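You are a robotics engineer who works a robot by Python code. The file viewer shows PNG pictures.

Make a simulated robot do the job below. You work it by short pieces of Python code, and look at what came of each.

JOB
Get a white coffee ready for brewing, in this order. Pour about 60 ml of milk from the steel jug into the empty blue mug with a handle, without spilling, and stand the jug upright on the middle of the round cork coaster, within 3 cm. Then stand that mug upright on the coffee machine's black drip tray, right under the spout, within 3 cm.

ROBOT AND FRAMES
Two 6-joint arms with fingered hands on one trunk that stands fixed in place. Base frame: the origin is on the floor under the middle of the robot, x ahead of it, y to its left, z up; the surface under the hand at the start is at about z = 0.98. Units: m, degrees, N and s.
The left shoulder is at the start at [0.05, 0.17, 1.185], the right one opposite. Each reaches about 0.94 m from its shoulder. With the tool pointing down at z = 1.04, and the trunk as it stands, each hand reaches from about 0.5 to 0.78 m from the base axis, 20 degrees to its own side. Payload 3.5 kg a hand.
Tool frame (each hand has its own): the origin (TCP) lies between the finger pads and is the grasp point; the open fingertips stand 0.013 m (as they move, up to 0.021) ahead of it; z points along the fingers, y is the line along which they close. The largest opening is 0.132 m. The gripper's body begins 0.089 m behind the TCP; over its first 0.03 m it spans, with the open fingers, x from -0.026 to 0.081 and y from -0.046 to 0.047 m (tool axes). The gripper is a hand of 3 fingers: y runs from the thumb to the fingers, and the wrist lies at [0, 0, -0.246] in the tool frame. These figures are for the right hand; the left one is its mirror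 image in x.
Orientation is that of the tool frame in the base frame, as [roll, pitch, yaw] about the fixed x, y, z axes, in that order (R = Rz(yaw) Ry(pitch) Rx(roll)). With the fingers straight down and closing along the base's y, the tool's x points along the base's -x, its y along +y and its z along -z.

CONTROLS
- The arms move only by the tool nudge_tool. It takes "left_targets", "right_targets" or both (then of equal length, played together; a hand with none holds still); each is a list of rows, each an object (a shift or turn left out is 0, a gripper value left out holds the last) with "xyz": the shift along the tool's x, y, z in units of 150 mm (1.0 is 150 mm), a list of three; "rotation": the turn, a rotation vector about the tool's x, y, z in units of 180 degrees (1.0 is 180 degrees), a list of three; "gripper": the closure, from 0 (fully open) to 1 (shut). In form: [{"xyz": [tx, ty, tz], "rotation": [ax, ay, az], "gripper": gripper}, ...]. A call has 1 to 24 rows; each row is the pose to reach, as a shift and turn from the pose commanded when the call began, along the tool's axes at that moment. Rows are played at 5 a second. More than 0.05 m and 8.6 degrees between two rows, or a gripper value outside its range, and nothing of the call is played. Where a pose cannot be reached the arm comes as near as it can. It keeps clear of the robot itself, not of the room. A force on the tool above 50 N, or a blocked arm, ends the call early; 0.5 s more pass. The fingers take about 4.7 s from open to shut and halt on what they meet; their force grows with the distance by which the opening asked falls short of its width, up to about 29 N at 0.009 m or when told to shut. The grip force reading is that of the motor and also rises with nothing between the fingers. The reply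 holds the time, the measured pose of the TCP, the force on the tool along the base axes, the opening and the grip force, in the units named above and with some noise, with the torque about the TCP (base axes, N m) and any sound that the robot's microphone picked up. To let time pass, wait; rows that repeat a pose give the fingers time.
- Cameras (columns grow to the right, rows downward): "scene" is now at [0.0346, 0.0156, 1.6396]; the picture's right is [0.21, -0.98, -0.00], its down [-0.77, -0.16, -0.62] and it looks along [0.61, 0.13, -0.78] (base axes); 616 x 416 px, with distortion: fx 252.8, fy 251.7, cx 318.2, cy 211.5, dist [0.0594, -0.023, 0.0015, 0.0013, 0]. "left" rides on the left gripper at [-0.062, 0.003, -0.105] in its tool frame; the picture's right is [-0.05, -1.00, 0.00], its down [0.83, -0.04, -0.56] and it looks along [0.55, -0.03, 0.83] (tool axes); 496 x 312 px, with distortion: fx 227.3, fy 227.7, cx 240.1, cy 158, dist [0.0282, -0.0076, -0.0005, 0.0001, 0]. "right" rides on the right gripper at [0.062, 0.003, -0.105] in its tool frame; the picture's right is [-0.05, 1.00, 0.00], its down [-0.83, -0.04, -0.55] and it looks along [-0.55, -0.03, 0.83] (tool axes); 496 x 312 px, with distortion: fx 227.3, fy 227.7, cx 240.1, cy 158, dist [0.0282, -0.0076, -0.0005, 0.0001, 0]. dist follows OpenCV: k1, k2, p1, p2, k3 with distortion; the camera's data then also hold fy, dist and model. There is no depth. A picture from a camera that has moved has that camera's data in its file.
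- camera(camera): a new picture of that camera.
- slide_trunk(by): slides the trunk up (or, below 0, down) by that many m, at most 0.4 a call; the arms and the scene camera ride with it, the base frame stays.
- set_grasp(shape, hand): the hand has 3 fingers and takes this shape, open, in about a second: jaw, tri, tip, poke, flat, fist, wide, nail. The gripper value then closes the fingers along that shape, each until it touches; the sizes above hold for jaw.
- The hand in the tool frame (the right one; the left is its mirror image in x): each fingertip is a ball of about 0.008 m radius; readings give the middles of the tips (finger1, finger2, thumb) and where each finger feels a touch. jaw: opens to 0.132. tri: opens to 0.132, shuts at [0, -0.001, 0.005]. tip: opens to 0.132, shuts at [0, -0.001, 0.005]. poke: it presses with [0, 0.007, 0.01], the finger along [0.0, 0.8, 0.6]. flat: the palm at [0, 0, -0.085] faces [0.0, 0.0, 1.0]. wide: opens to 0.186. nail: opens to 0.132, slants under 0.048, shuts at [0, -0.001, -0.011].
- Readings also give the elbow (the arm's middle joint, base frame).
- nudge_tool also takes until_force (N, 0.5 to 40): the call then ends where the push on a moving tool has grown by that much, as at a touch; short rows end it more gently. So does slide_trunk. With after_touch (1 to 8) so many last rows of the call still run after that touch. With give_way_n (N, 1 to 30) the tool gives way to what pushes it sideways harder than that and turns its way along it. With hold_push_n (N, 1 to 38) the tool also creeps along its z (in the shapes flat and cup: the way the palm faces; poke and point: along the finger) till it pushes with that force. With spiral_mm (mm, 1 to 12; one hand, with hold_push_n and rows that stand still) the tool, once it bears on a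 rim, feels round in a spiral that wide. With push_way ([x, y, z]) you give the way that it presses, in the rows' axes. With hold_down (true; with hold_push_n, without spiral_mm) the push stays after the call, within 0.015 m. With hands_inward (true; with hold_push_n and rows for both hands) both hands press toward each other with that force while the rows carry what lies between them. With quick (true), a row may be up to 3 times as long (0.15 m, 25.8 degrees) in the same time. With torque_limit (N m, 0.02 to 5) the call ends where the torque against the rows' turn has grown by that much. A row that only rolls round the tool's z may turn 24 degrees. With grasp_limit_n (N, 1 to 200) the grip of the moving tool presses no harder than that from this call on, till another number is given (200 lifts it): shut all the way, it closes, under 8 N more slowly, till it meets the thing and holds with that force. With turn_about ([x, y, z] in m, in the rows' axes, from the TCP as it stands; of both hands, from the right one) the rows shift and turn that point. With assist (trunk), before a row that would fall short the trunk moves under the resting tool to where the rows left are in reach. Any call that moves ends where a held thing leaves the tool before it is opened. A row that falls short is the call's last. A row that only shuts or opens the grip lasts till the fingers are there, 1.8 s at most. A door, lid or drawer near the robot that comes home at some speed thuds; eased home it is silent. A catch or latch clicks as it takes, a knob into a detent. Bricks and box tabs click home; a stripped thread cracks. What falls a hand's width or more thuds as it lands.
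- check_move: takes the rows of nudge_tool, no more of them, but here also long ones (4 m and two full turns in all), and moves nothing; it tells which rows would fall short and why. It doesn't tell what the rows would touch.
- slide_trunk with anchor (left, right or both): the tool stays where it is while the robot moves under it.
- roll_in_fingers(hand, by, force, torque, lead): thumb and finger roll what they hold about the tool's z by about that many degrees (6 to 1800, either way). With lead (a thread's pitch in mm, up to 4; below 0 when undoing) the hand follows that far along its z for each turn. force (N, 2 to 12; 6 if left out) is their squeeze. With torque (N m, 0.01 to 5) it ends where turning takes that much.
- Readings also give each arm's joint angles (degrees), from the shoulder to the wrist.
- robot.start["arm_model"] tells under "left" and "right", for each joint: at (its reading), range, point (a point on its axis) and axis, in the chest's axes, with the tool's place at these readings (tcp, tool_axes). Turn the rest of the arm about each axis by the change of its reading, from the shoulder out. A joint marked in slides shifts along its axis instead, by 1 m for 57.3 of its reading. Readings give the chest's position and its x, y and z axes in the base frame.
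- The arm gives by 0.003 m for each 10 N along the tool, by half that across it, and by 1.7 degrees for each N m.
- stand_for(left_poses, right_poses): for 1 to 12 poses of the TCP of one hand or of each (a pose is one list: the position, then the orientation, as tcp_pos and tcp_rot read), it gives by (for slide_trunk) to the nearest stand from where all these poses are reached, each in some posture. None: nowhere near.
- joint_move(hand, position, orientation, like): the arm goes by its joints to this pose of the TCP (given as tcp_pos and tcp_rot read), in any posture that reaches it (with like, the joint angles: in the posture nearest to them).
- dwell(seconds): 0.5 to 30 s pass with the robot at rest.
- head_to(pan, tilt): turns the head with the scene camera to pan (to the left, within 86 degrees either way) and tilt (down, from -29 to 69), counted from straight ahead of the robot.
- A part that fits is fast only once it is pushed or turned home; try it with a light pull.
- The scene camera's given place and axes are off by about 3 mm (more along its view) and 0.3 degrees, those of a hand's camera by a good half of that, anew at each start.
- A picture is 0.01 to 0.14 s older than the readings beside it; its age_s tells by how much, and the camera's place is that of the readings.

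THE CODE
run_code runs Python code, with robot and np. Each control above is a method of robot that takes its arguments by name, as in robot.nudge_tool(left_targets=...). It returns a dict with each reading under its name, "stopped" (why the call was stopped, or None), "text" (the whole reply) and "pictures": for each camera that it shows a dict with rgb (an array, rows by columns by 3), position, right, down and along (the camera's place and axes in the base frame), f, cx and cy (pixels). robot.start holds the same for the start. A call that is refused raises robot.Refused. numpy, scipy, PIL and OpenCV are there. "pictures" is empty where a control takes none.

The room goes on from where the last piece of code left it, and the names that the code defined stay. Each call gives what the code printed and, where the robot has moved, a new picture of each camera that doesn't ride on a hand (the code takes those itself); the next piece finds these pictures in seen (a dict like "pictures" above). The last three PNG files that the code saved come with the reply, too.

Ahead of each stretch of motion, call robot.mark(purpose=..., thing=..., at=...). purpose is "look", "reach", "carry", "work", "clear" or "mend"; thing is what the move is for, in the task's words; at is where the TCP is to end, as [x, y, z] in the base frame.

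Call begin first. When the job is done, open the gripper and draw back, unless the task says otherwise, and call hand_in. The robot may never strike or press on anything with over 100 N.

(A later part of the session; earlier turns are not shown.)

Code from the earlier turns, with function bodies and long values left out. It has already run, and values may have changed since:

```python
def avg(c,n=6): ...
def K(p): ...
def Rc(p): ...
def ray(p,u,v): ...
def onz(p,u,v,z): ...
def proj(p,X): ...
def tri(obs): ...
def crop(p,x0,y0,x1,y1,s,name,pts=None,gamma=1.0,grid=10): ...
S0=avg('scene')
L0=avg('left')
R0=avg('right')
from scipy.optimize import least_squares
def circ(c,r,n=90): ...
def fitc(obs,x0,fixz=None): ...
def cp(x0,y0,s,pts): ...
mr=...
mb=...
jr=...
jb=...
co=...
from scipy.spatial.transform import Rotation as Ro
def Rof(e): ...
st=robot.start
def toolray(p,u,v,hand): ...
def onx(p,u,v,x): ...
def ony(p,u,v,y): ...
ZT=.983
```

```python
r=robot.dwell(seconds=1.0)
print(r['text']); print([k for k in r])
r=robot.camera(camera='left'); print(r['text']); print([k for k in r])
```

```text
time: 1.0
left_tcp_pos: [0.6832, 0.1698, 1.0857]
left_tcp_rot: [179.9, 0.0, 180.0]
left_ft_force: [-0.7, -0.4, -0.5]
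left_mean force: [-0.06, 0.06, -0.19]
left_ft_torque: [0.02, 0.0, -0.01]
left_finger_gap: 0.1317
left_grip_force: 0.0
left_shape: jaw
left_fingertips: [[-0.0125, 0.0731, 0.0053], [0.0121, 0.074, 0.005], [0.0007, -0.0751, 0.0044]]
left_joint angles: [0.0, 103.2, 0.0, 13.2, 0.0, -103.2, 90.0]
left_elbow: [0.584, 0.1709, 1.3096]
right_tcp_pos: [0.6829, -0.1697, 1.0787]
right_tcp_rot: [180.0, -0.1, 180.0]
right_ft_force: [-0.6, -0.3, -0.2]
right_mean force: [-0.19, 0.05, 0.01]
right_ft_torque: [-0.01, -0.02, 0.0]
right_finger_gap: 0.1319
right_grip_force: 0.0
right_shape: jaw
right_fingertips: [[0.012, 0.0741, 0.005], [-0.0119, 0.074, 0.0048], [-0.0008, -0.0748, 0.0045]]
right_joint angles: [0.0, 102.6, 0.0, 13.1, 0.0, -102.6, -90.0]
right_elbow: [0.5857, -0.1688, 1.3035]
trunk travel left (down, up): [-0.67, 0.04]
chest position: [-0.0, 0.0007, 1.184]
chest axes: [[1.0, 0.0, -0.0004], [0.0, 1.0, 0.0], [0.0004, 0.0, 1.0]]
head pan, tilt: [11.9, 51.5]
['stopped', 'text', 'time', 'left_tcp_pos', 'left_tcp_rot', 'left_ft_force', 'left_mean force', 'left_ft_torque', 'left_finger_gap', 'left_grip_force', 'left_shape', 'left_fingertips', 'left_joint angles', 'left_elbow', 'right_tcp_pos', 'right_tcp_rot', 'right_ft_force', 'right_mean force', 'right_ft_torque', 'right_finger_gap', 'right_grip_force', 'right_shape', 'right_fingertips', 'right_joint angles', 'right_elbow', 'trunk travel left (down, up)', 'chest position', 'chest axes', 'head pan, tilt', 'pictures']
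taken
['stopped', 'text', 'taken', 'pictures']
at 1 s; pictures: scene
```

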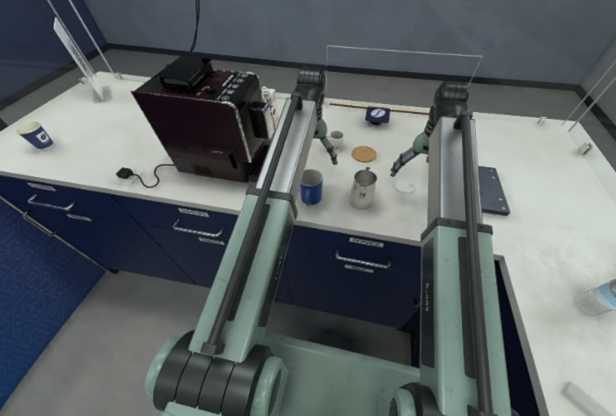

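```python
from scipy.spatial.transform import Slerp, RotationSpline
from scipy.interpolate import CubicSpline, PchipInterpolator
from scipy.spatial import cKDTree
last=robot.start
def Rhp(h,p,hand='right'):
    h,p=np.radians([h,p]); z=np.array([np.cos(h)*np.cos(p),np.sin(h)*np.cos(p),-np.sin(p)])
    up=np.array([np.cos(h)*np.sin(p),np.sin(h)*np.sin(p),np.cos(p)]); x=up if hand=='right' else -up
    return np.c_[x,np.cross(z,x),z]
def cur(hand): return np.array(last[hand+'_tcp_pos']),Rof(last[hand+'_tcp_rot'])
def rows(poses,base,g=None):
    p0,R0_=base;o=[]
    for i,(p,R) in enumerate(poses):
        d={'xyz':(R0_.T@(p-p0)/.15).tolist(),'rotation':(Ro.from_matrix(R0_.T@R).as_rotvec()/np.pi).tolist()}
        if g is not None: d['gripper']=float(g[i] if np.ndim(g) else g)
        o.append(d)
    return o
def ease(n,a=.2):
    t=(np.arange(n)+.5)/n; v=np.minimum(1,np.minimum(t,1-t)/a) if a else np.ones(n); return np.cumsum(v)/v.sum()
def bez(P,s):
    P=[np.array(p,float) for p in P]
    while len(P)>1: P=[a*(1-s)+b*s for a,b in zip(P[:-1],P[1:])]
    return P[0]
def slerp(A,B,s): return A@Ro.from_rotvec(Ro.from_matrix(A.T@B).as_rotvec()*np.clip(s,0,1)).as_matrix()
def steps(poses,base):
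    q=[base]+list(poses)
    return round(max(np.linalg.norm(a[0]-b[0]) for a,b in zip(q[:-1],q[1:])),4),round(max(np.degrees(Ro.from_matrix(a[1].T@b[1]).magnitude()) for a,b in zip(q[:-1],q[1:])),2)
def box(lo,hi,d=.006):
    g=[np.linspace(a,b,max(2,int((b-a)/d)+1)) for a,b in zip(lo,hi)]
    G=np.stack(np.meshgrid(*g,indexing='ij'),-1).reshape(-1,3)
    return G[(np.isclose(G,lo)|np.isclose(G,hi)).any(1)]
def handpts(gap,hand='right'):
    k=(.132-gap)/(.132-.078)
    ch=np.array([[.025,-.095],[.057,-.051],[.068,-.021],[.074,.005]])*(1-k)+k*np.array([[.025,-.095],[.048,-.046],[.049,-.015],[.047,.011]])
    seg=np.vstack([np.linspace(a,b,10) for a,b in zip(ch[:-1],ch[1:])]); rr=np.linspace(.012,.008,len(seg))
    o={}
    o['fingers']=np.vstack([np.c_[np.full(len(seg),x),seg,rr] for x in(-.012,.012)])
    o['thumb']=np.c_[np.zeros(len(seg)),-seg[:,0],seg[:,1],rr]
    b=box([-.026,-.046,-.14],[.026,.046,-.085]);o['palm']=np.c_[b,np.zeros(len(b))]
    b=box([.026,-.022,-.13],[.081,.022,-.089]);o['cam']=np.c_[b,np.zeros(len(b))]
    o['wrist']=np.array([[0,0,z,.042] for z in np.linspace(-.16,-.246,8)])
    if hand=='left':
        for v in o.values(): v[:,0]*=-1
    return o
def cylpts(r0,r1,h): return np.vstack([circ([0,0,z],r0+(r1-r0)*z/h,70) for z in np.linspace(0,h,28)])
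def Rz(a): return Ro.from_euler('z',a,degrees=True).as_matrix()
t=np.linspace(-np.pi/2,np.pi/2,40)
JH=.1085;JAZ=175.5
jug_body=np.vstack([cylpts(.042,.0354,JH),np.linspace([.038,0,.07],[.045,0,JH],12)])
jug_handle=np.vstack([np.c_[-.038-.039*np.cos(t),np.full(40,y),.064+.036*np.sin(t)] for y in(-.0065,0,.0065)])
J0=np.array([.624,-.008,ZT]);MC=np.array([.604,.161,ZT])
mug_loc=np.vstack([cylpts(.037,.0384,.095)]+[np.c_[-.038-.033*np.cos(t),np.full(40,y),.05+.034*np.sin(t)] for y in(-.007,0,.007)])
OB={'jug':jug_body@Rz(JAZ).T+J0,'jughandle':jug_handle@Rz(JAZ).T+J0,'mug':mug_loc+MC,
    'machine':np.vstack([box([.627,.368,ZT],[.87,.68,1.29],.01),box([.70,.33,1.11],[.77,.37,1.225]),box([.628,.288,ZT],[.87,.40,1.025],.01)]),
    'plate':box([.67,-.46,ZT],[.86,-.235,1.005],.01),'cup':cylpts(.035,.035,.06)+[.913,.125,ZT]}
TR={k:cKDTree(v) for k,v in OB.items()}
def clear(poses,gap,hand='right',skip=(),held=None):
    res={}
    for i,(p,R) in enumerate(poses):
        H=handpts(gap[i] if np.ndim(gap) else gap,hand)
        if held is not None: H['held']=np.c_[held,np.zeros(len(held))]
        W={k:np.c_[v[:,:3]@R.T+p,v[:,3]] for k,v in H.items()}
        w=p-.246*R[:,2]; sh=np.array([.05,.17 if hand=='left' else -.17,last['chest position'][2]])
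        W['arm']=np.c_[np.linspace(w+(sh-w)/np.linalg.norm(sh-w)*.09,sh,20),np.full(20,.05)]
        for k,v in W.items():
            ds={o:(T.query(v[:,:3])[0]-v[:,3]).min() for o,T in TR.items() if o not in skip}
            ds['counter']=(np.hypot(np.maximum(.495-v[:,0],0),np.maximum(v[:,2]-ZT,0))-v[:,3]).min()
            for o,d in ds.items():
                if o not in res or d<res[o][0]: res[o]=(round(float(d),4),k,i)
    return res
GP=np.array([.624,-.008,1.045])
def pourpose(Rg,pg,az,tilt,lip):
    # jug frame -> tool frame is fixed by the grasp
    Rj=Rz(az)@Ro.from_euler('y',tilt,degrees=True).as_matrix()
    Rjt=Rz(JAZ).T@Rg; pj=Rz(JAZ).T@(pg-J0)
    return lip+Rj@(pj-np.array([.045,0,JH])),Rj@Rjt
for h,p_ in [(60,8),(65,4),(65,8),(65,14),(70,8)]:
    Rg=Rhp(h,p_)
    print(h,p_,'grasp',[clear([(GP,Rg)],g)['jughandle'][0] for g in(.132,.115,.10,.09,.078)])
    for az in(170,):
        lip=MC+[0,0,.095+.02]-.018*Rz(az)[:,0]
        for tl in (45,60,75,88):
            c=clear([pourpose(Rg,GP,az,tl,lip)],.078,skip=('jug','jughandle'))
            c2=clear([pourpose(Rg,GP,az,tl,lip)],.078,skip=('jug','jughandle'),held=(OB['jug']-GP)@Rg)
            print('   ',tl,c['mug'],c['counter'],c2['mug'],c2['counter'])
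```

```text
60 8 grasp [0.0123, 0.0107, 0.0111, 0.0113, 0.0118]
    45 (-0.0094, 'thumb', 0) (0.022, 'wrist', 0) (-0.0094, 'thumb', 0) (0.022, 'wrist', 0)
    60 (-0.0006, 'thumb', 0) (0.015, 'wrist', 0) (-0.0006, 'thumb', 0) (0.015, 'wrist', 0)
    75 (0.0069, 'thumb', 0) (0.012, 'wrist', 0) (0.0069, 'thumb', 0) (0.012, 'wrist', 0)
    88 (0.0117, 'thumb', 0) (0.0127, 'wrist', 0) (0.0117, 'thumb', 0) (0.0127, 'wrist', 0)
65 4 grasp [0.0066, 0.006, 0.0073, 0.009, 0.0112]
    45 (-0.0048, 'thumb', 0) (0.0233, 'wrist', 0) (-0.0048, 'thumb', 0) (0.0233, 'wrist', 0)
    60 (0.004, 'thumb', 0) (0.0229, 'wrist', 0) (0.004, 'thumb', 0) (0.0229, 'wrist', 0)
    75 (0.0108, 'thumb', 0) (0.0259, 'wrist', 0) (0.0108, 'thumb', 0) (0.0259, 'wrist', 0)
    88 (0.0157, 'thumb', 0) (0.0311, 'wrist', 0) (0.0157, 'thumb', 0) (0.0311, 'wrist', 0)
65 8 grasp [0.0058, 0.0058, 0.0075, 0.0089, 0.0107]
    45 (-0.0064, 'thumb', 0) (0.0358, 'wrist', 0) (-0.0064, 'thumb', 0) (0.0358, 'wrist', 0)
    60 (0.002, 'thumb', 0) (0.032, 'wrist', 0) (0.002, 'thumb', 0) (0.032, 'wrist', 0)
    75 (0.0086, 'thumb', 0) (0.0309, 'wrist', 0) (0.0086, 'thumb', 0) (0.0309, 'wrist', 0)
    88 (0.0134, 'thumb', 0) (0.0323, 'wrist', 0) (0.0134, 'thumb', 0) (0.0323, 'wrist', 0)
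65 14 grasp [0.0047, 0.0052, 0.0081, 0.009, 0.0102]
    45 (-0.008, 'thumb', 0) (0.0544, 'palm', 0) (-0.008, 'thumb', 0) (0.0404, 'held', 0)
    60 (-0.0013, 'thumb', 0) (0.0461, 'wrist', 0) (-0.0013, 'thumb', 0) (0.0461, 'wrist', 0)
    75 (0.005, 'thumb', 0) (0.0391, 'wrist', 0) (0.005, 'thumb', 0) (0.0391, 'wrist', 0)
    88 (0.0095, 'thumb', 0) (0.0349, 'wrist', 0) (0.0095, 'thumb', 0) (0.0349, 'wrist', 0)
70 8 grasp [-0.0007, 0.002, 0.0052, 0.0079, 0.0107]
    45 (-0.004, 'thumb', 0) (0.0501, 'wrist', 0) (-0.004, 'thumb', 0) (0.0404, 'held', 0)
    60 (0.004, 'thumb', 0) (0.0495, 'wrist', 0) (0.004, 'thumb', 0) (0.0495, 'wrist', 0)
    75 (0.0102, 'thumb', 0) (0.0504, 'wrist', 0) (0.0102, 'thumb', 0) (0.0504, 'wrist', 0)
    88 (0.0152, 'thumb', 0) (0.0525, 'wrist', 0) (0.0152, 'thumb', 0) (0.0525, 'wrist', 0)
at 1 s; pictures: none, as the robot has not moved
```

```python
Rg=Rhp(66,6); PRE=GP-.085*Rg[:,2]+[0,0,.008]
n=22; s=ease(n,.18)
bR=cur('right');bL=cur('left')
pathR=[(bez([bR[0],[.65,-.21,1.11],[.565,-.17,1.085],PRE],u),slerp(bR[1],Rg,u/.97)) for u in s]
LO=np.array([.52,.275,1.24]);RL=Rhp(-55,27,'left')
pathL=[(bez([bL[0],[.675,.17,1.23],[.56,.20,1.25],LO],u),slerp(bL[1],RL,(u-.08)/.92)) for u in s]
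print(steps(pathR,bR),steps(pathL,bL))
print(clear(pathR,.132));print(clear(pathL,.132,'left'))
print(robot.check_move(left_targets=rows(pathL,bL),right_targets=rows(pathR,bR))['text'])
def ik(p,R,hand='right',dz=0):
    sh=np.array([.0495,.17 if hand=='left' else -.17,last['chest position'][2]+dz]);w=p-.246*R[:,2]-sh
    L=np.linalg.norm(w);f=w/L;l=np.cross([0,0,1],f);l/=np.linalg.norm(l);u=np.cross(f,l);z=R[:,2]
    return dict(L=round(L,3),yaw=round(np.degrees(np.arctan2(w[1],w[0]))),pit=round(np.degrees(np.arcsin(f[2]))),roll=round(np.degrees(np.arctan2(z@l,-z@u))),bend=round(np.degrees(np.arccos(z@f))))
for q in pathR[::3]: print(ik(*q))
for q in pathL[::3]: print(ik(*q,'left'))
```

```text
(np.float64(0.0125), np.float64(7.56)) (np.float64(0.0195), np.float64(4.93))
{'jug': (0.0554, 'fingers', 0), 'jughandle': (0.069, 'fingers', 0), 'mug': (0.18, 'thumb', 21), 'machine': (0.348, 'thumb', 21), 'plate': (0.0596, 'thumb', 2), 'cup': (0.27, 'fingers', 0), 'counter': (0.0536, 'wrist', 21)}
{'jug': (0.0756, 'thumb', 0), 'jughandle': (0.0938, 'thumb', 0), 'mug': (0.0558, 'thumb', 0), 'machine': (0.0604, 'fingers', 21), 'plate': (0.3322, 'thumb', 0), 'cup': (0.1775, 'cam', 0), 'counter': (0.0925, 'thumb', 0)}
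every row is in reach
left fingertips at the last pose, as now bent (base frame): [[0.585, 0.31, 1.25], [0.579, 0.319, 1.228], [0.46, 0.229, 1.24]]
right fingertips at the last pose, as now bent (base frame): [[0.659, -0.11, 1.075], [0.658, -0.112, 1.051], [0.522, -0.051, 1.063]]
{'L': np.float64(0.649), 'yaw': 0, 'pit': 13, 'roll': 1, 'bend': 103}
{'L': np.float64(0.661), 'yaw': -5, 'pit': 13, 'roll': 10, 'bend': 108}
{'L': np.float64(0.66), 'yaw': -11, 'pit': 11, 'roll': 26, 'bend': 114}
{'L': np.float64(0.636), 'yaw': -16, 'pit': 8, 'roll': 42, 'bend': 114}
{'L': np.float64(0.594), 'yaw': -20, 'pit': 3, 'roll': 57, 'bend': 110}
{'L': np.float64(0.539), 'yaw': -21, 'pit': -3, 'roll': 71, 'bend': 101}
{'L': np.float64(0.483), 'yaw': -19, 'pit': -10, 'roll': 83, 'bend': 87}
{'L': np.float64(0.472), 'yaw': -17, 'pit': -12, 'roll': 85, 'bend': 82}
{'L': np.float64(0.651), 'yaw': 0, 'pit': 13, 'roll': 0, 'bend': 103}
{'L': np.float64(0.648), 'yaw': 0, 'pit': 17, 'roll': -1, 'bend': 105}
{'L': np.float64(0.604), 'yaw': 4, 'pit': 23, 'roll': -8, 'bend': 101}
{'L': np.float64(0.557), 'yaw': 10, 'pit': 27, 'roll': -19, 'bend': 98}
{'L': np.float64(0.513), 'yaw': 18, 'pit': 28, 'roll': -32, 'bend': 96}
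{'L': np.float64(0.482), 'yaw': 27, 'pit': 27, 'roll': -47, 'bend': 97}
{'L': np.float64(0.474), 'yaw': 36, 'pit': 23, 'roll': -61, 'bend': 101}
{'L': np.float64(0.477), 'yaw': 40, 'pit': 21, 'roll': -66, 'bend': 103}
at 1 s; pictures: scene
```

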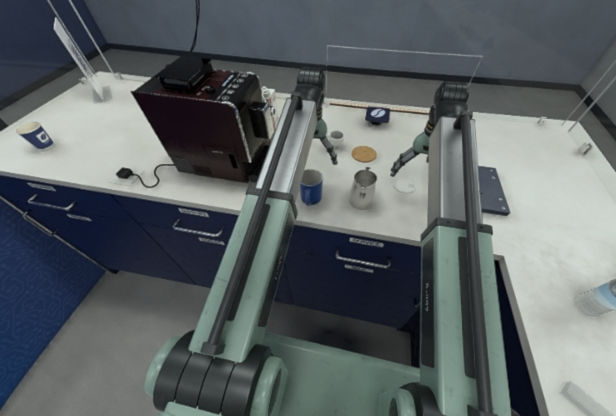

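```python
pathR=[(bez([bR[0],[.65,-.165,1.085],[.575,-.13,1.07],PRE],u),slerp(bR[1],Rg,u/.97)) for u in s]
c=clear(pathR,.132);print(c)
ck=robot.check_move(left_targets=rows(pathL,bL),right_targets=rows(pathR,bR))['text'];print(ck[:40])
def show(r,hs=('right',)):
    print('t',r['time'],'stopped',r['stopped'],'chest',r.get('chest position'))
    for k,v in r.items():
        if k.startswith(hs) and 'shape' not in k and 'elbow' not in k: print('  ',k,v)
        elif not k.startswith(('left','right','chest','head','trunk travel')) and k not in('stopped','text','time','pictures'): print('  ',k,v)
if c['jug'][0]>.03 and c['jughandle'][0]>.03 and 'every row' in ck:
    robot.mark(purpose='reach',thing='steel jug',at=GP.tolist())
    last=robot.nudge_tool(left_targets=rows(pathL,bL),right_targets=rows(pathR,bR)); show(last,('left','right'))
    S1=avg('scene');L1=avg('left');R1=avg('right')
    crop(L1,0,0,496,312,3,'a.png',grid=20,pts=proj(L1,np.vstack([circ([.6035,.161,1.078],.0384,40),circ([.624,-.008,1.0915],.0354,30)])))
    crop(R1,0,0,496,312,3,'b.png',grid=20,pts=proj(R1,np.vstack([circ([.624,-.008,ZT],.042,60),circ([.624,-.008,1.0915],.0354,60),OB['jughandle']])))
    crop(S1,200,60,340,210,7,'c.png',gamma=.6)
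```

```text
{'jug': (0.0531, 'fingers', 4), 'jughandle': (0.0662, 'fingers', 4), 'mug': (0.18, 'thumb', 21), 'machine': (0.348, 'thumb', 21), 'plate': (0.0527, 'thumb', 3), 'cup': (0.2693, 'fingers', 0), 'counter': (0.0515, 'thumb', 11)}
every row is in reach
left fingertips at
t 5.9 stopped None chest [0.0003, 0.0006, 1.1839]
   left_tcp_pos [0.5185, 0.2751, 1.2404]
   left_tcp_rot [179.7, 63.0, 124.7]
   left_ft_force [0.7, -0.4, -0.3]
   left_ft_torque [-0.03, 0.01, 0.01]
   left_finger_gap 0.1317
   left_grip_force 0.1
   left_fingertips [[-0.0125, 0.0731, 0.0053], [0.0121, 0.074, 0.005], [0.0007, -0.0751, 0.0044]]
   left_joint angles [39.7, 110.7, 0.0, 3.2, 65.8, -103.1, 16.6]
   right_tcp_pos [0.5889, -0.0864, 1.0632]
   right_tcp_rot [178.8, -83.9, 67.1]
   right_ft_force [0.2, 0.1, 1.0]
   right_ft_torque [0.0, 0.02, -0.01]
   right_finger_gap 0.1319
   right_grip_force 0.1
   right_fingertips [[0.012, 0.0741, 0.005], [-0.0119, 0.074, 0.0048], [-0.0008, -0.0748, 0.0045]]
   right_joint angles [17.6, 78.3, 0.0, 2.9, 85.3, -82.4, -11.2]
   left joints allow a turn about the tool's z of [180.0, -150.0]
   right joints allow a turn about the tool's z of [180.0, -160.0]
at 6 s; pictures: scene, a.png, b.png, c.png
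```

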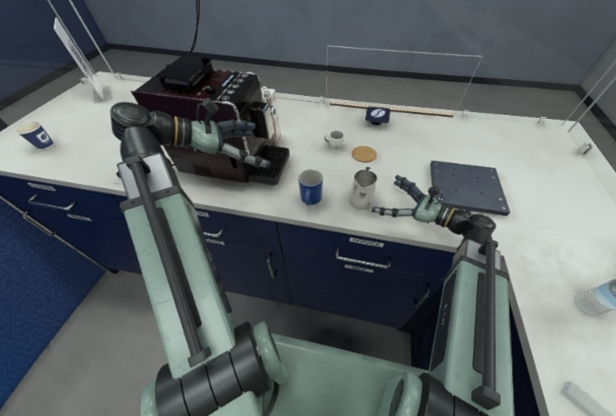

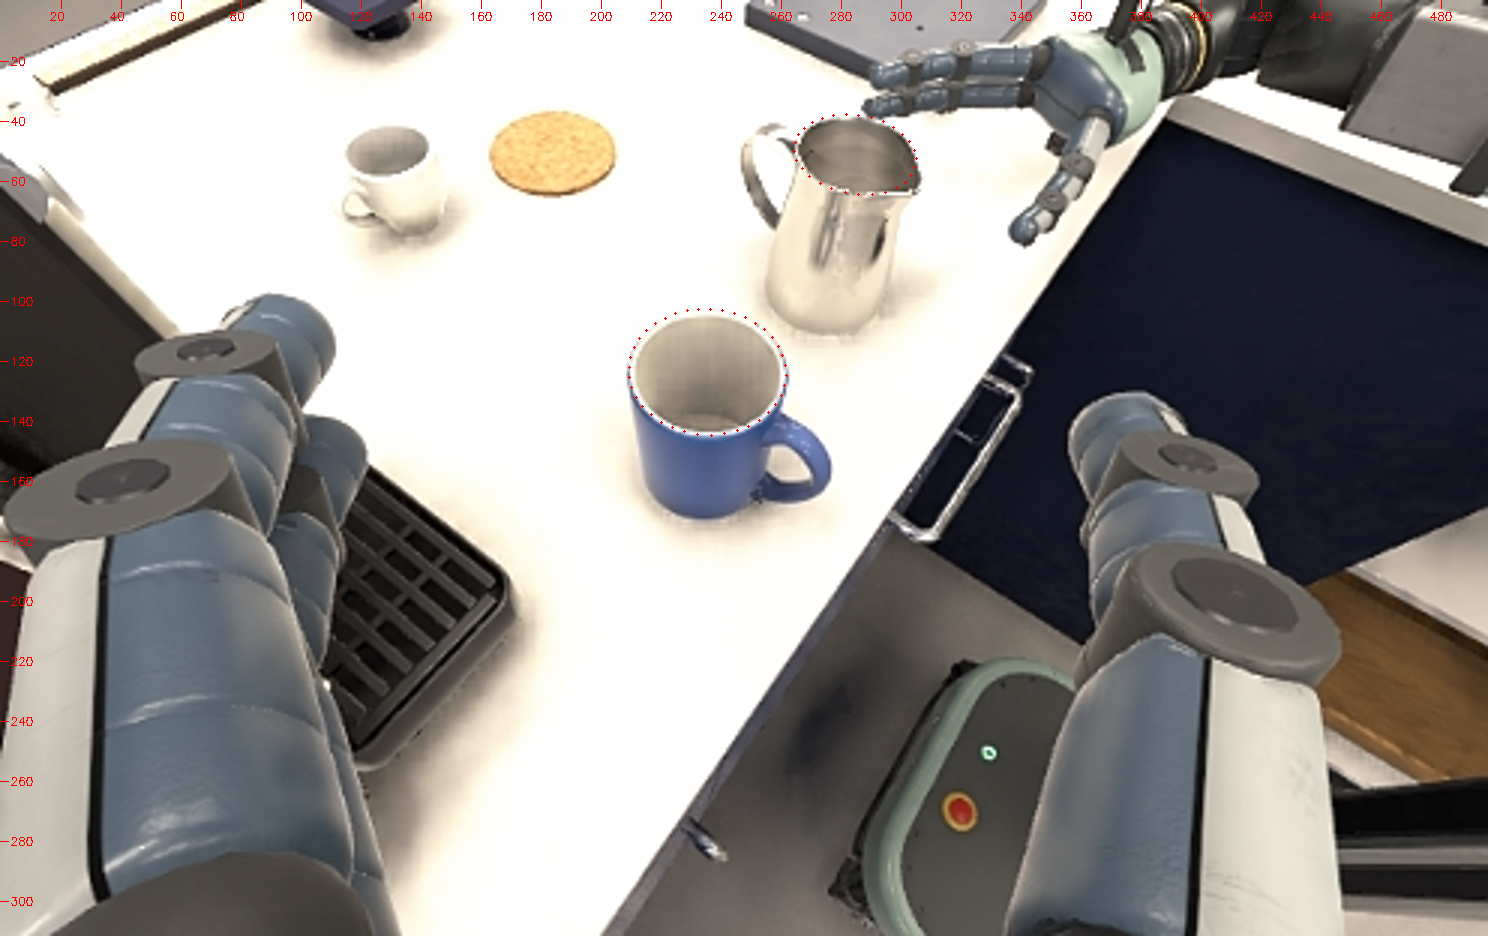

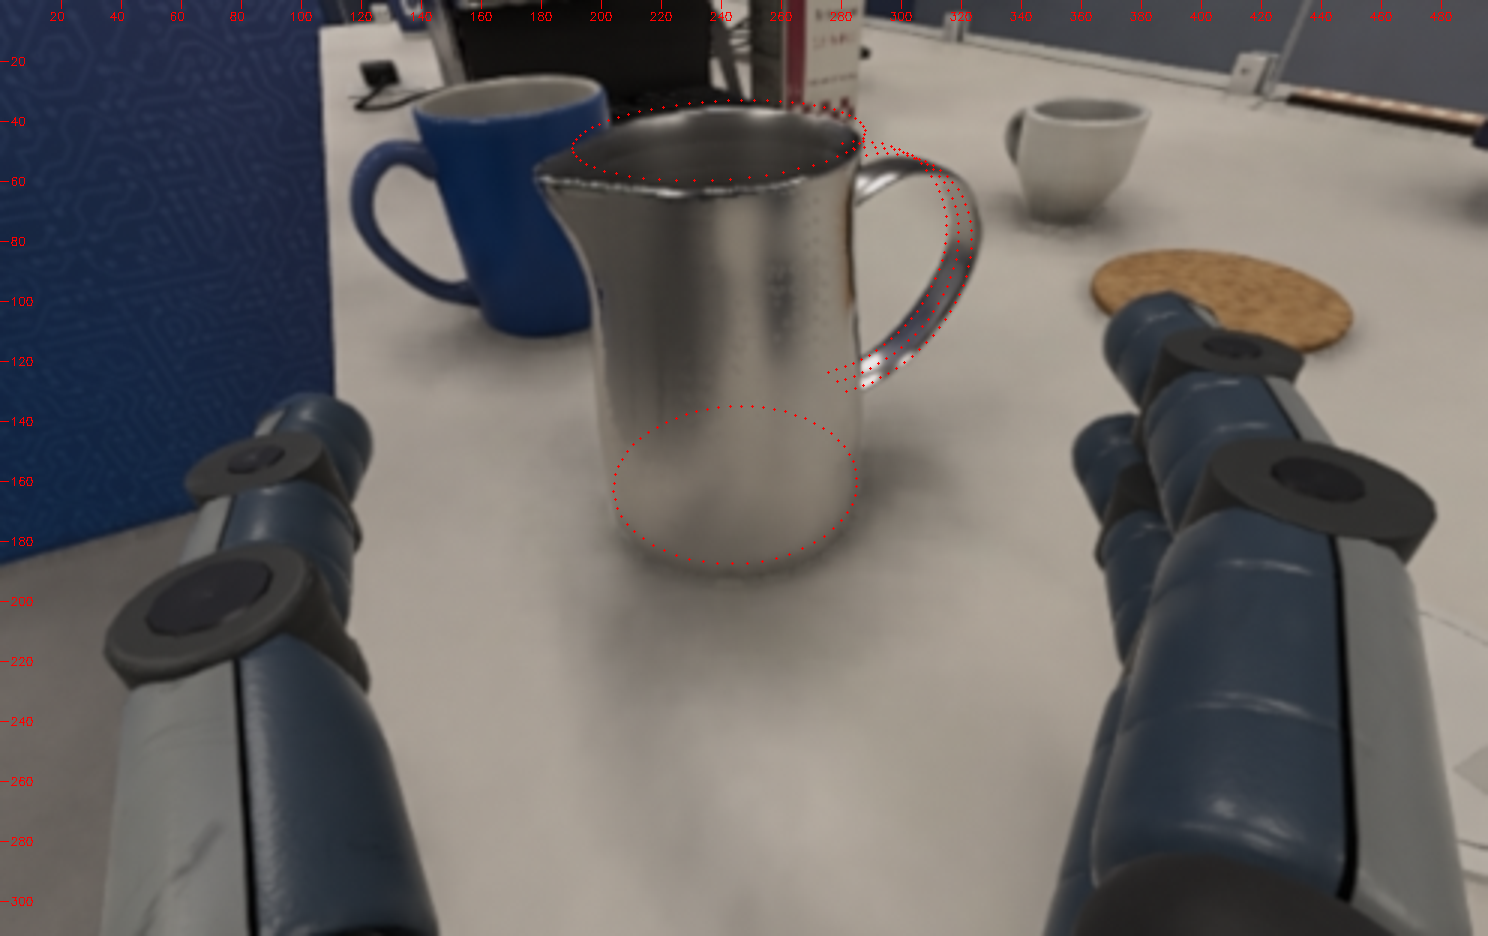

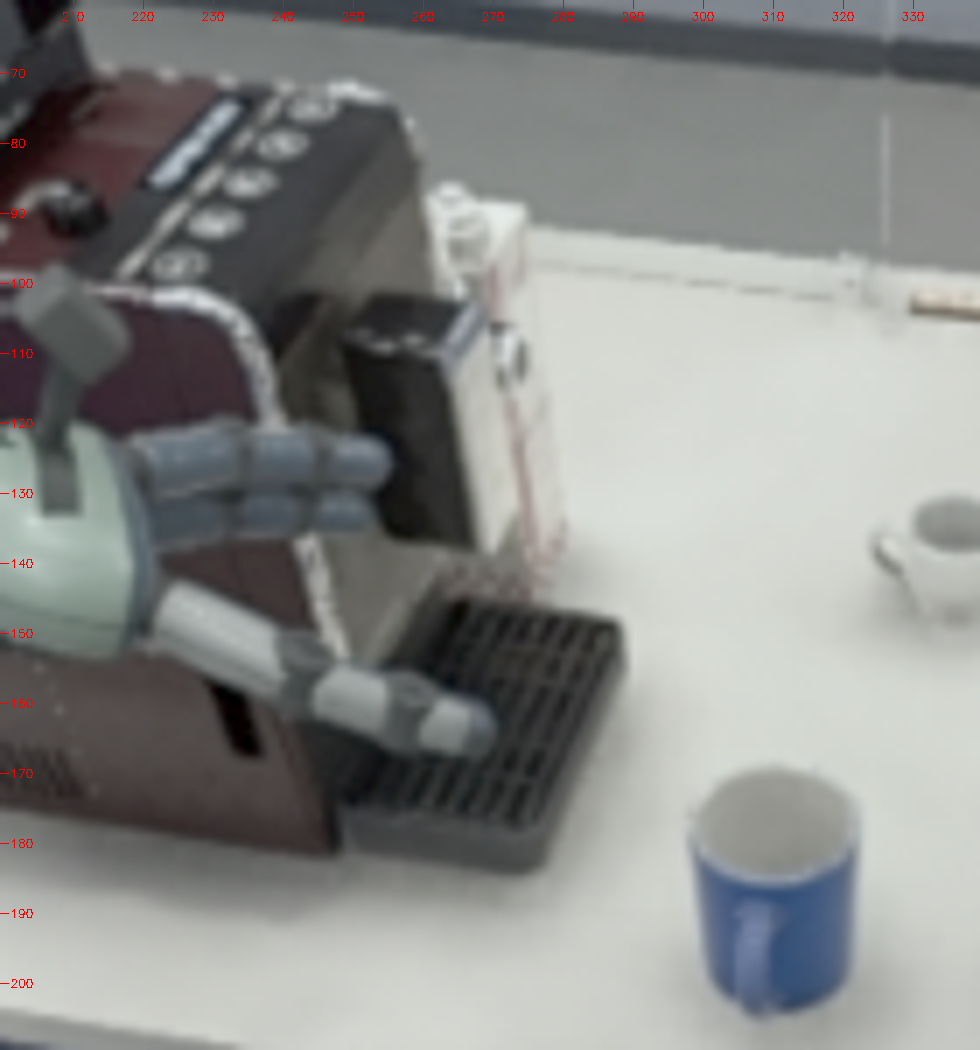

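```python
def fitpx(obs,x0,fixz=None):
    def res(x):
        z=x[2] if fixz is None else fixz
        C=circ([x[0],x[1],z],x[3],721);o=[]
        for p,pts in obs:
            uv=proj(p,C);c=uv.mean(0)
            for q in pts:
                i=np.argmin(np.linalg.norm(uv[:-1]-q,axis=1));tt=uv[i+1]-uv[i];nn=np.array([tt[1],-tt[0]])/np.linalg.norm(tt)
                if nn@(uv[i]-c)<0: nn=-nn
                o.append(nn@(q-uv[i]))
        return o
    s=least_squares(res,x0,diff_step=None,x_scale=.001); return np.round(s.x,4),np.round(s.fun,1)
jr2=jr+[(R1,cp(0,0,3,[(735,107),(650,117),(810,113),(862,140),(790,182),(690,194)])),(L1,cp(0,0,3,[(797,150),(848,117),(900,137),(860,195),(815,182)]))]
print('jug rim',fitpx(jr2,[.624,-.008,1.09,.035]))
jb2=jb+[(R1,cp(0,0,3,[(612,505),(650,552),(730,573),(810,550),(855,505)])),(L1,cp(0,0,3,[(768,295),(790,322),(830,333),(870,320)]))]
print('jug base',fitpx(jb2,[.624,-.008,.983,.042]))
mr2=mr+[(R1,cp(0,0,3,[(414,106),(470,83),(560,76),(604,87),(470,123)])),(L1,cp(0,0,3,[(628,375),(706,311),(789,375),(708,438)]))]
print('mug rim',fitpx(mr2,[.604,.161,1.078,.038]))
mb2=mb+[(R1,cp(0,0,3,[(485,320),(540,337),(585,329)])),(L1,cp(0,0,3,[(660,500),(704,518),(745,504)]))]
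print('mug base',fitpx(mb2,[.604,.161,.983,.036]))
co2=co[:1]+[(R1,cp(0,0,3,[(1091,285),(1185,250),(1290,270),(1352,315),(1320,345)])),(L1,cp(0,0,3,[(490,156),(556,111),(616,154),(552,193)]))]
print('coaster',fitpx(co2,[.873,.007,.987,.05]))
print('spout',tri([(L0,)+cp(350,80,5,[(548,960)])[0],(S0,)+cp(285,115,9,[(700,655)])[0],(R1,535/3-.5,172/3-.5),(L1,918/3-.5,192/3-.5)]))
def onplane(p,u,v,c,n):
    d=ray(p,u,v);o=np.array(p['position']);return o+d*((c-o)@n)/(d@n)
nj=Rz(JAZ)[:,1]
print('handle inner near edge',[np.round(onplane(R1,u,v,J0+.0065*nj,nj),3).tolist() for u,v in cp(0,0,3,[(858,207),(900,181),(930,172),(965,190),(980,235),(950,320),(862,392)])])
print('handle L',[np.round(onplane(L1,u,v,J0,nj),3).tolist() for u,v in cp(0,0,3,[(793,146),(770,130),(749,160),(775,222)])])
print('mug handle',[np.round(ony(R1,u,v,.162),3).tolist() for u,v in cp(0,0,3,[(420,145),(395,141),(351,200),(400,280),(470,306)])],[np.round(ony(L1,u,v,.162),3).tolist() for u,v in cp(0,0,3,[(831,465)])])
print('terminal',tri([(S1,376,123),(L1,378/3,30/3)]),tri([(S1,365,119.5),(L1,372/3,22/3)]))
crop(L1,200,95,285,180,12,'a.png')
crop(L1,235,5,400,120,8,'b.png',gamma=1.5)
```

```text
jug rim (array([ 0.6229, -0.0094,  1.09  ,  0.035 ]), array([-0.7, -0.7,  0.1,  0.3, -0.2,  0.6,  0.8,  0.8,  0.7, -0.4, -0.9,
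       -0.3,  0.5,  0.2,  0.1, -0.1,  0.5,  1.1,  0.3, -0. , -1.2, -0.2,
        0.6]))
jug base (array([ 0.6231, -0.0087,  0.9826,  0.0426]), array([-0.2,  0.3,  0.7,  0.9,  0.2, -0.2, -0.4, -0.8, -1.2, -0.7,  1.3,
       -1.5, -3.1,  2.9,  0. ,  0.6,  1.3,  0. ,  0.3, -0.6, -0.8, -1. ,
       -0.9]))
mug rim (array([0.6019, 0.1608, 1.0765, 0.039 ]), array([ 0.5,  0.6, -0.6, -0.5,  0.6, -0. , -0.5, -0.9,  0.9, -0.4, -0.7,
       -0.2, -0.7,  0.9, -0.2, -0.4, -0.4,  0.7,  2.2,  0.9,  0.2, -0.3,
       -0.4]))
mug base (array([0.6033, 0.1609, 0.9822, 0.036 ]), array([-0.4,  0.1,  0.7,  0.1,  0.2, -0.2, -0.5, -0.8, -1.1, -0.9,  1.3,
        0.6,  0.2, -0.5, -0.6, -0.5]))
coaster (array([0.8732, 0.0048, 0.9847, 0.0504]), array([ 0.5,  0.7, -0.4, -0.4,  0.3,  0.3,  0.1, -1. ,  0.3,  0.1, -0.2,
       -0.2,  0.7, -0.6,  0.4, -0.1, -0.5]))
spout (array([ 0.57950252, -0.00409148,  1.08997059]), [array([-1.1, -1.1]), array([0. , 0.1]), array([ 0.6, -1.4]), array([ 0.3, -0.1])])
handle inner near edge [[0.66, -0.017, 1.07], [0.672, -0.018, 1.075], [0.681, -0.019, 1.076], [0.694, -0.02, 1.069], [0.702, -0.021, 1.055], [0.697, -0.02, 1.028], [0.667, -0.018, 1.009]]
handle L [[0.667, -0.011, 1.075], [0.686, -0.013, 1.076], [0.7, -0.014, 1.048], [0.673, -0.012, 1.014]]
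mug handle [[0.561, 0.162, 1.062], [0.552, 0.162, 1.065], [0.527, 0.162, 1.045], [0.535, 0.162, 1.009], [0.561, 0.162, 0.989]] [[0.529, 0.162, 1.065]]
terminal (array([ 1.11822025, -0.02662946,  0.97451364]), [array([-0., -0.]), array([-0., -0.])]) (array([1.03341211, 0.02459914, 1.03391838]), [array([-0.1,  0.7]), array([-0.9, -1.3])])
at 6 s; pictures: a.png, b.png
```

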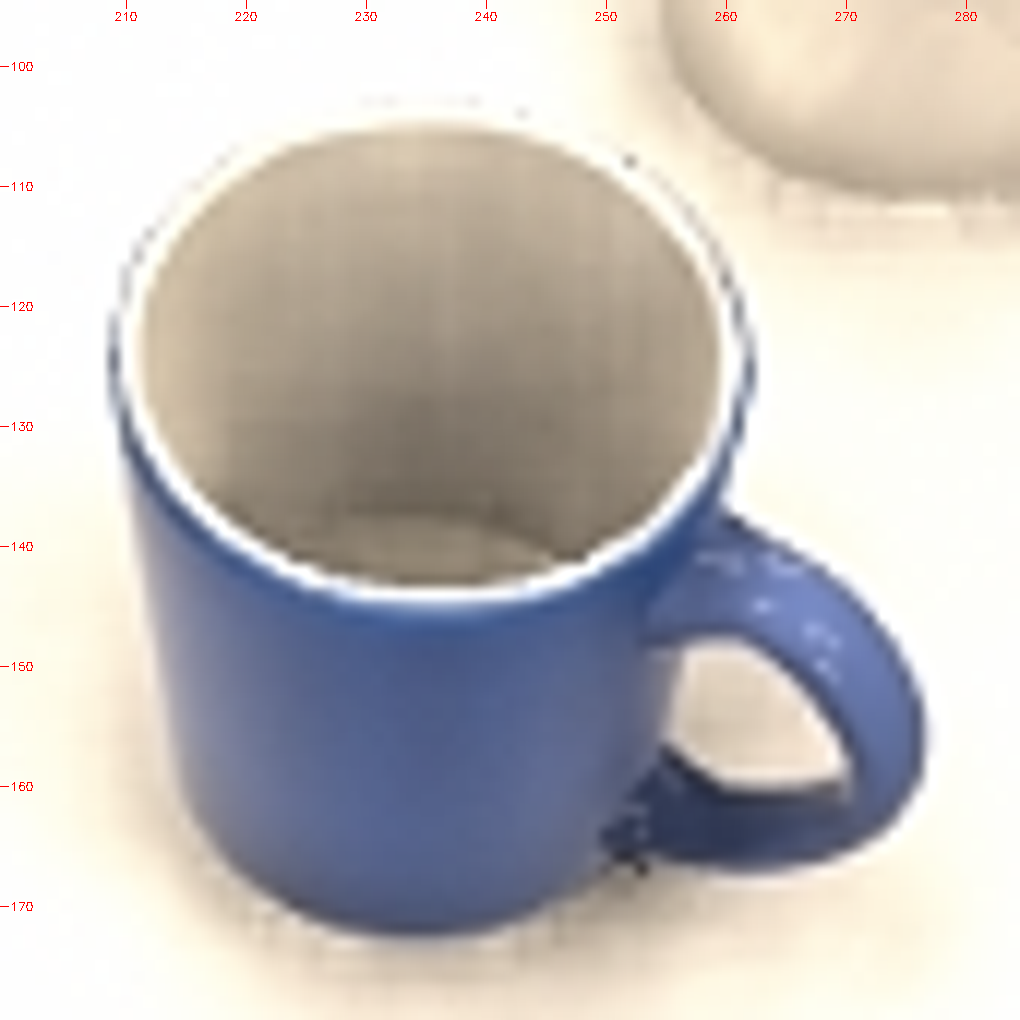

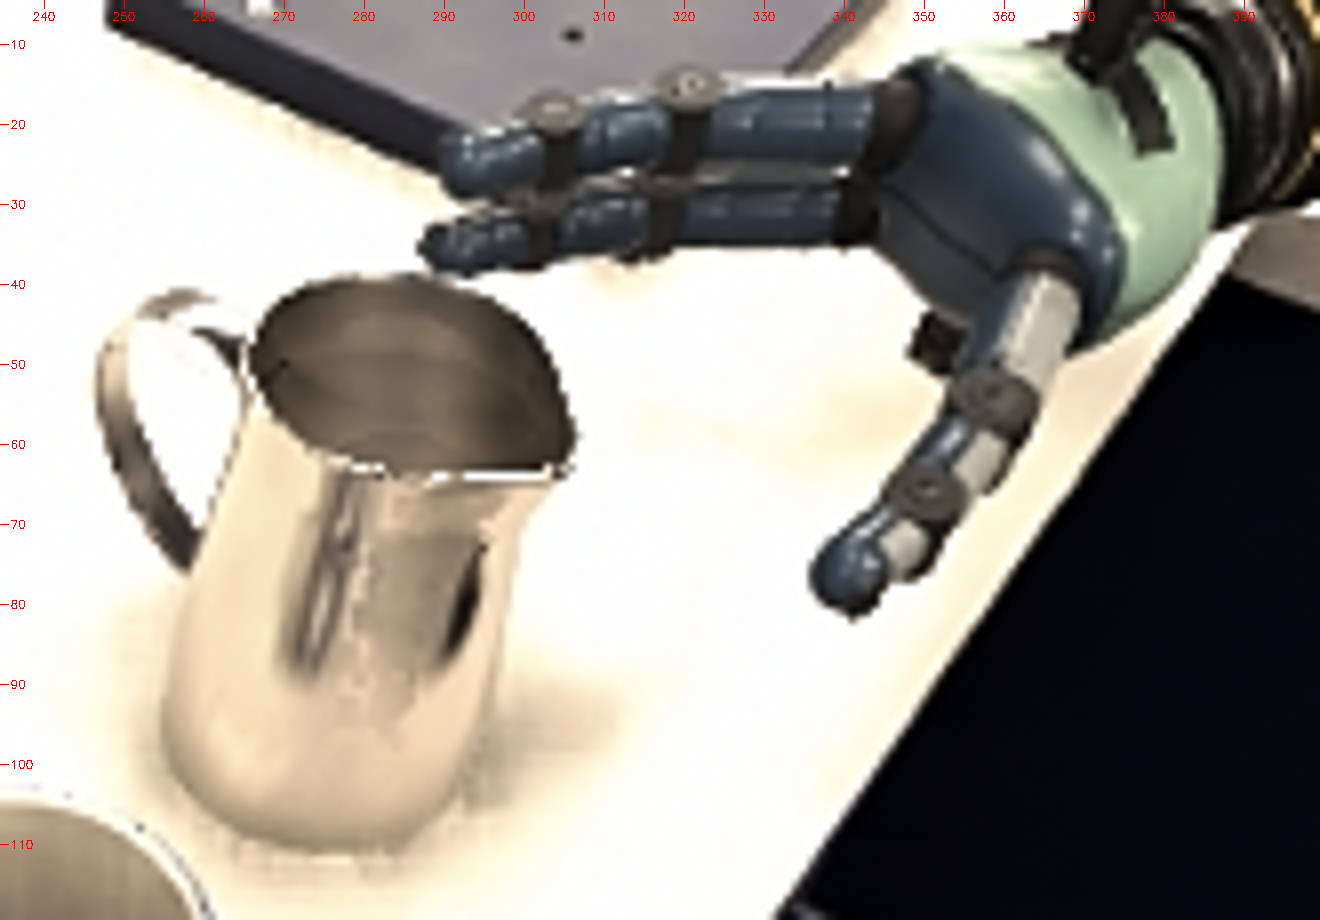

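```python
ZT=.982;JH=.108;JAZ=174.5;SP=.044
J0=np.array([.623,-.009,ZT]);MC=np.array([.6025,.161,ZT]);MH=.095
jug_body=np.vstack([cylpts(.0425,.035,JH),np.linspace([.037,0,.08],[SP,0,JH],12)])
hp=np.array([[.04,.027],[.056,.032],[.072,.046],[.079,.070],[.072,.086],[.058,.094],[.049,.093],[.036,.088]])
hp=CubicSpline(np.arange(8),hp)(np.linspace(0,7,50))
jug_handle=np.vstack([np.c_[-hp[:,0],np.full(50,y),hp[:,1]] for y in(-.0065,0,.0065)])
mug_loc=np.vstack([cylpts(.036,.039,MH)]+[np.c_[-.038-.038*np.cos(t)**.7,np.full(40,y),.048+.038*np.sin(t)] for y in(-.007,0,.007)])
OB.update(jug=jug_body@Rz(JAZ).T+J0,jughandle=jug_handle@Rz(JAZ).T+J0,mug=mug_loc+MC);TR={k:cKDTree(v) for k,v in OB.items()}
Rg=Rhp(65,6);GP=np.array([.623,-.009,1.042])-.002*Rg[:,2]
b=cur('right');s=ease(9,.3)
path=[(bez([b[0],GP-.04*Rg[:,2],GP],u),slerp(b[1],Rg,u)) for u in s]
g=np.linspace(0,.18,10)[1:]
print(clear(path,.132*(1-g)))
last=robot.nudge_tool(right_targets=rows(path,b,g));show(last)
L2=avg('left',3);R2=avg('right',3)
crop(L2,220,10,370,130,8,'a.png',gamma=1.3)
crop(R2,0,0,496,312,3,'b.png',grid=20,pts=proj(R2,np.vstack([circ(J0,.0425,60),circ(J0+[0,0,JH],.035,60),OB['jughandle']])))
```

```text
{'jug': (0.0137, 'fingers', 8), 'jughandle': (0.0066, 'fingers', 8), 'mug': (0.0967, 'thumb', 8), 'machine': (0.2646, 'thumb', 8), 'plate': (0.0965, 'palm', 4), 'cup': (0.2347, 'fingers', 8), 'counter': (0.0349, 'wrist', 8)}
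t 8.2 stopped None chest [0.0004, 0.0007, 1.1839]
   right_tcp_pos [0.6226, -0.0105, 1.0429]
   right_tcp_rot [-178.5, -84.3, 63.6]
   right_ft_force [-0.3, -1.1, 0.4]
   right_ft_torque [0.03, -0.02, -0.02]
   right_finger_gap 0.1069
   right_grip_force 0.0
   right_fingertips [[0.0127, 0.0619, 0.0051], [-0.0122, 0.0614, 0.0049], [-0.0003, -0.0628, 0.0044]]
   right_joint angles [7.6, 75.9, 0.0, 3.8, 88.6, -71.8, -12.8]
   right joints allow a turn about the tool's z of [180.0, -160.0]
at 8 s; pictures: scene, a.png, b.png
```

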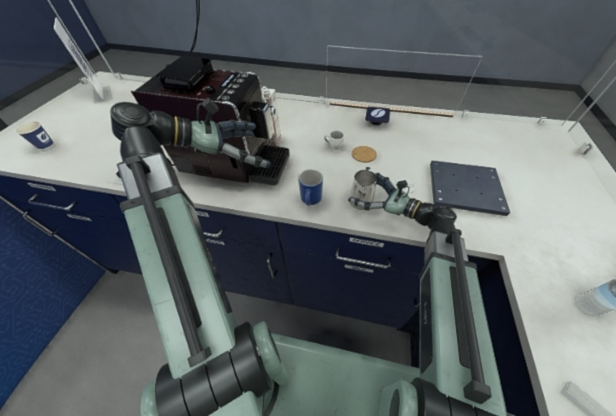

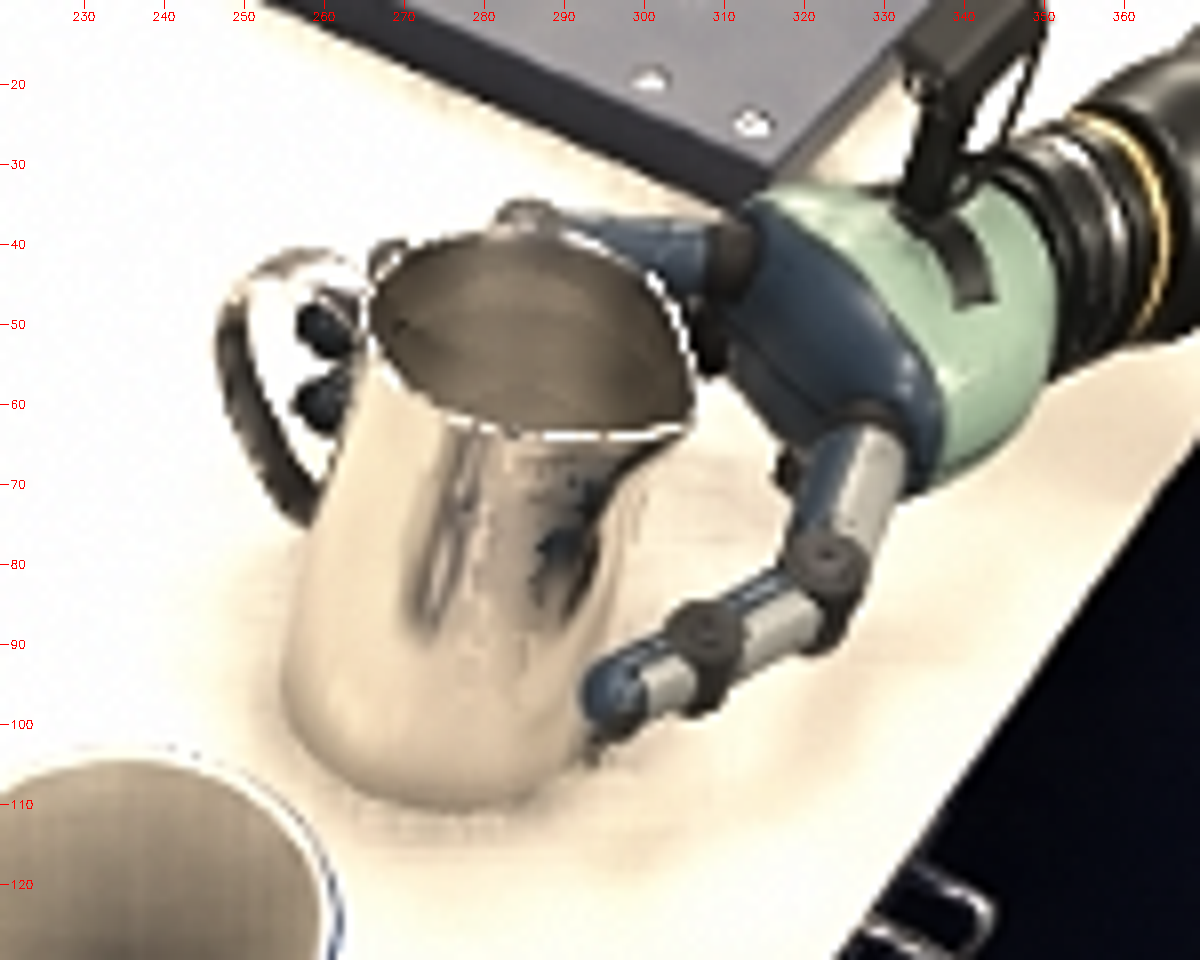

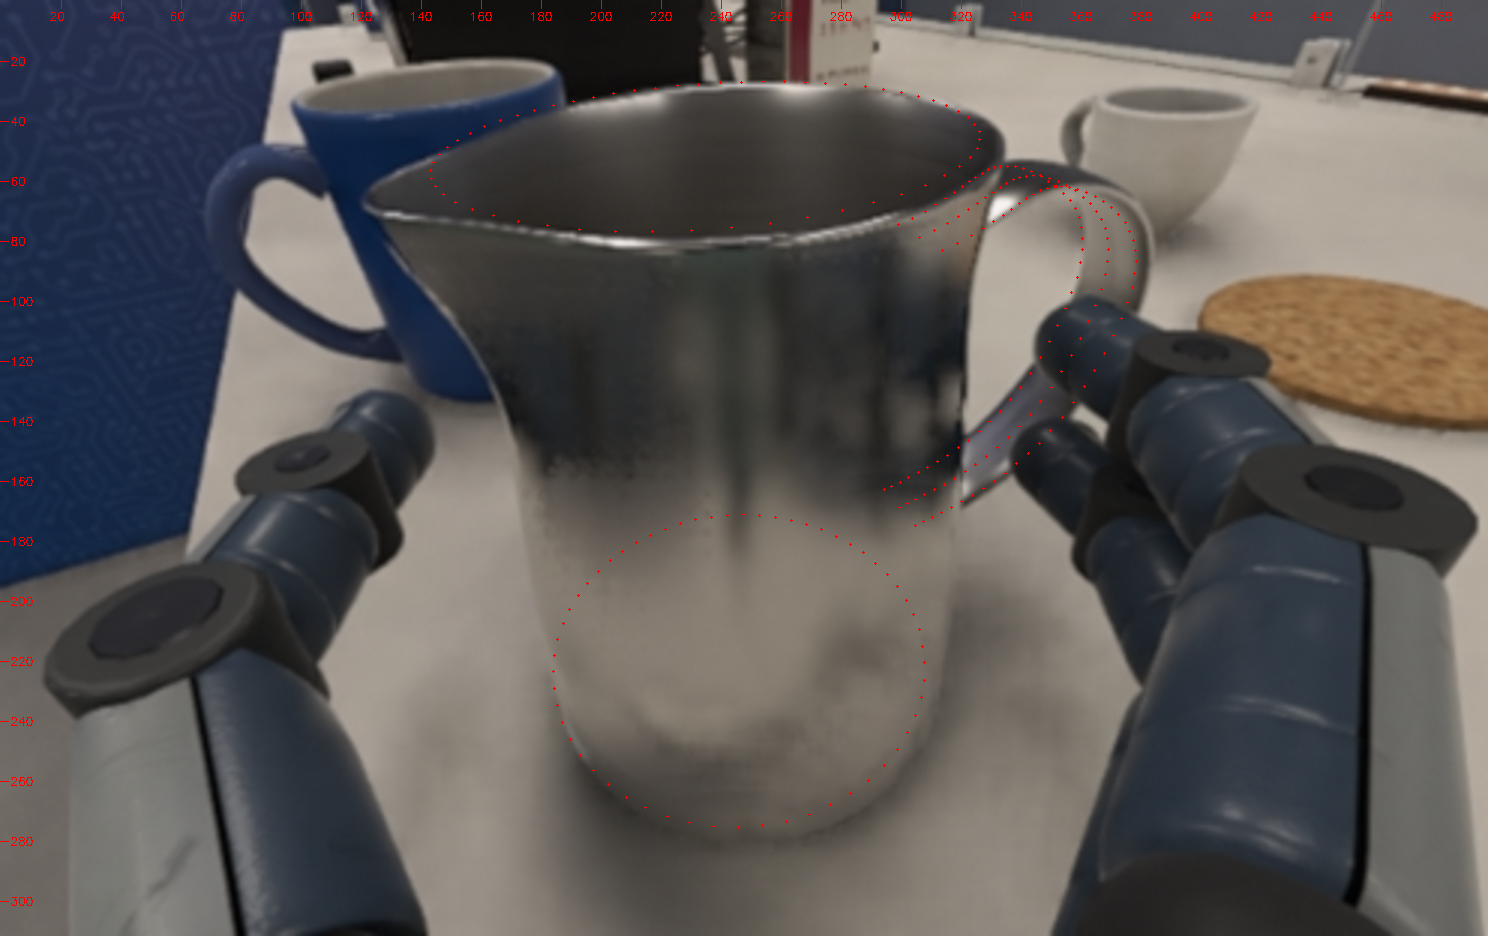

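```python
last=robot.nudge_tool(right_targets=[{'gripper':1.0}]*2);show(last)
L3=avg('left',3);R3=avg('right',3)
crop(L3,220,10,370,130,8,'a.png',gamma=1.3)
crop(R3,0,0,496,312,3,'b.png',grid=20,pts=proj(R3,np.vstack([circ(J0,.0425,60),circ(J0+[0,0,JH],.035,60),OB['jughandle']])))
```

```text
t 11.0 stopped None chest [0.0003, 0.0008, 1.1839]
   right_tcp_pos [0.6223, -0.0101, 1.0429]
   right_tcp_rot [-179.0, -84.3, 63.9]
   right_ft_force [-1.0, 1.2, -0.4]
   right_mean force [-0.03, 0.18, 0.14]
   right_ft_torque [0.02, -0.02, 0.0]
   right_finger_gap 0.07
   right_grip_force 29.5
   right_fingertips [[0.0121, 0.0421, 0.0052], [-0.0118, 0.0444, 0.0054], [-0.0003, -0.0446, 0.0038]]
   right_touch [[0.0104, 0.037, 0.0045], [-0.012, 0.0394, 0.0051], [0.0004, -0.0403, -0.0042]]
   right_joint angles [7.6, 75.9, 0.0, 3.8, 88.6, -71.8, -12.9]
   right joints allow a turn about the tool's z of [180.0, -160.0]
at 11 s; pictures: scene, a.png, b.png
```

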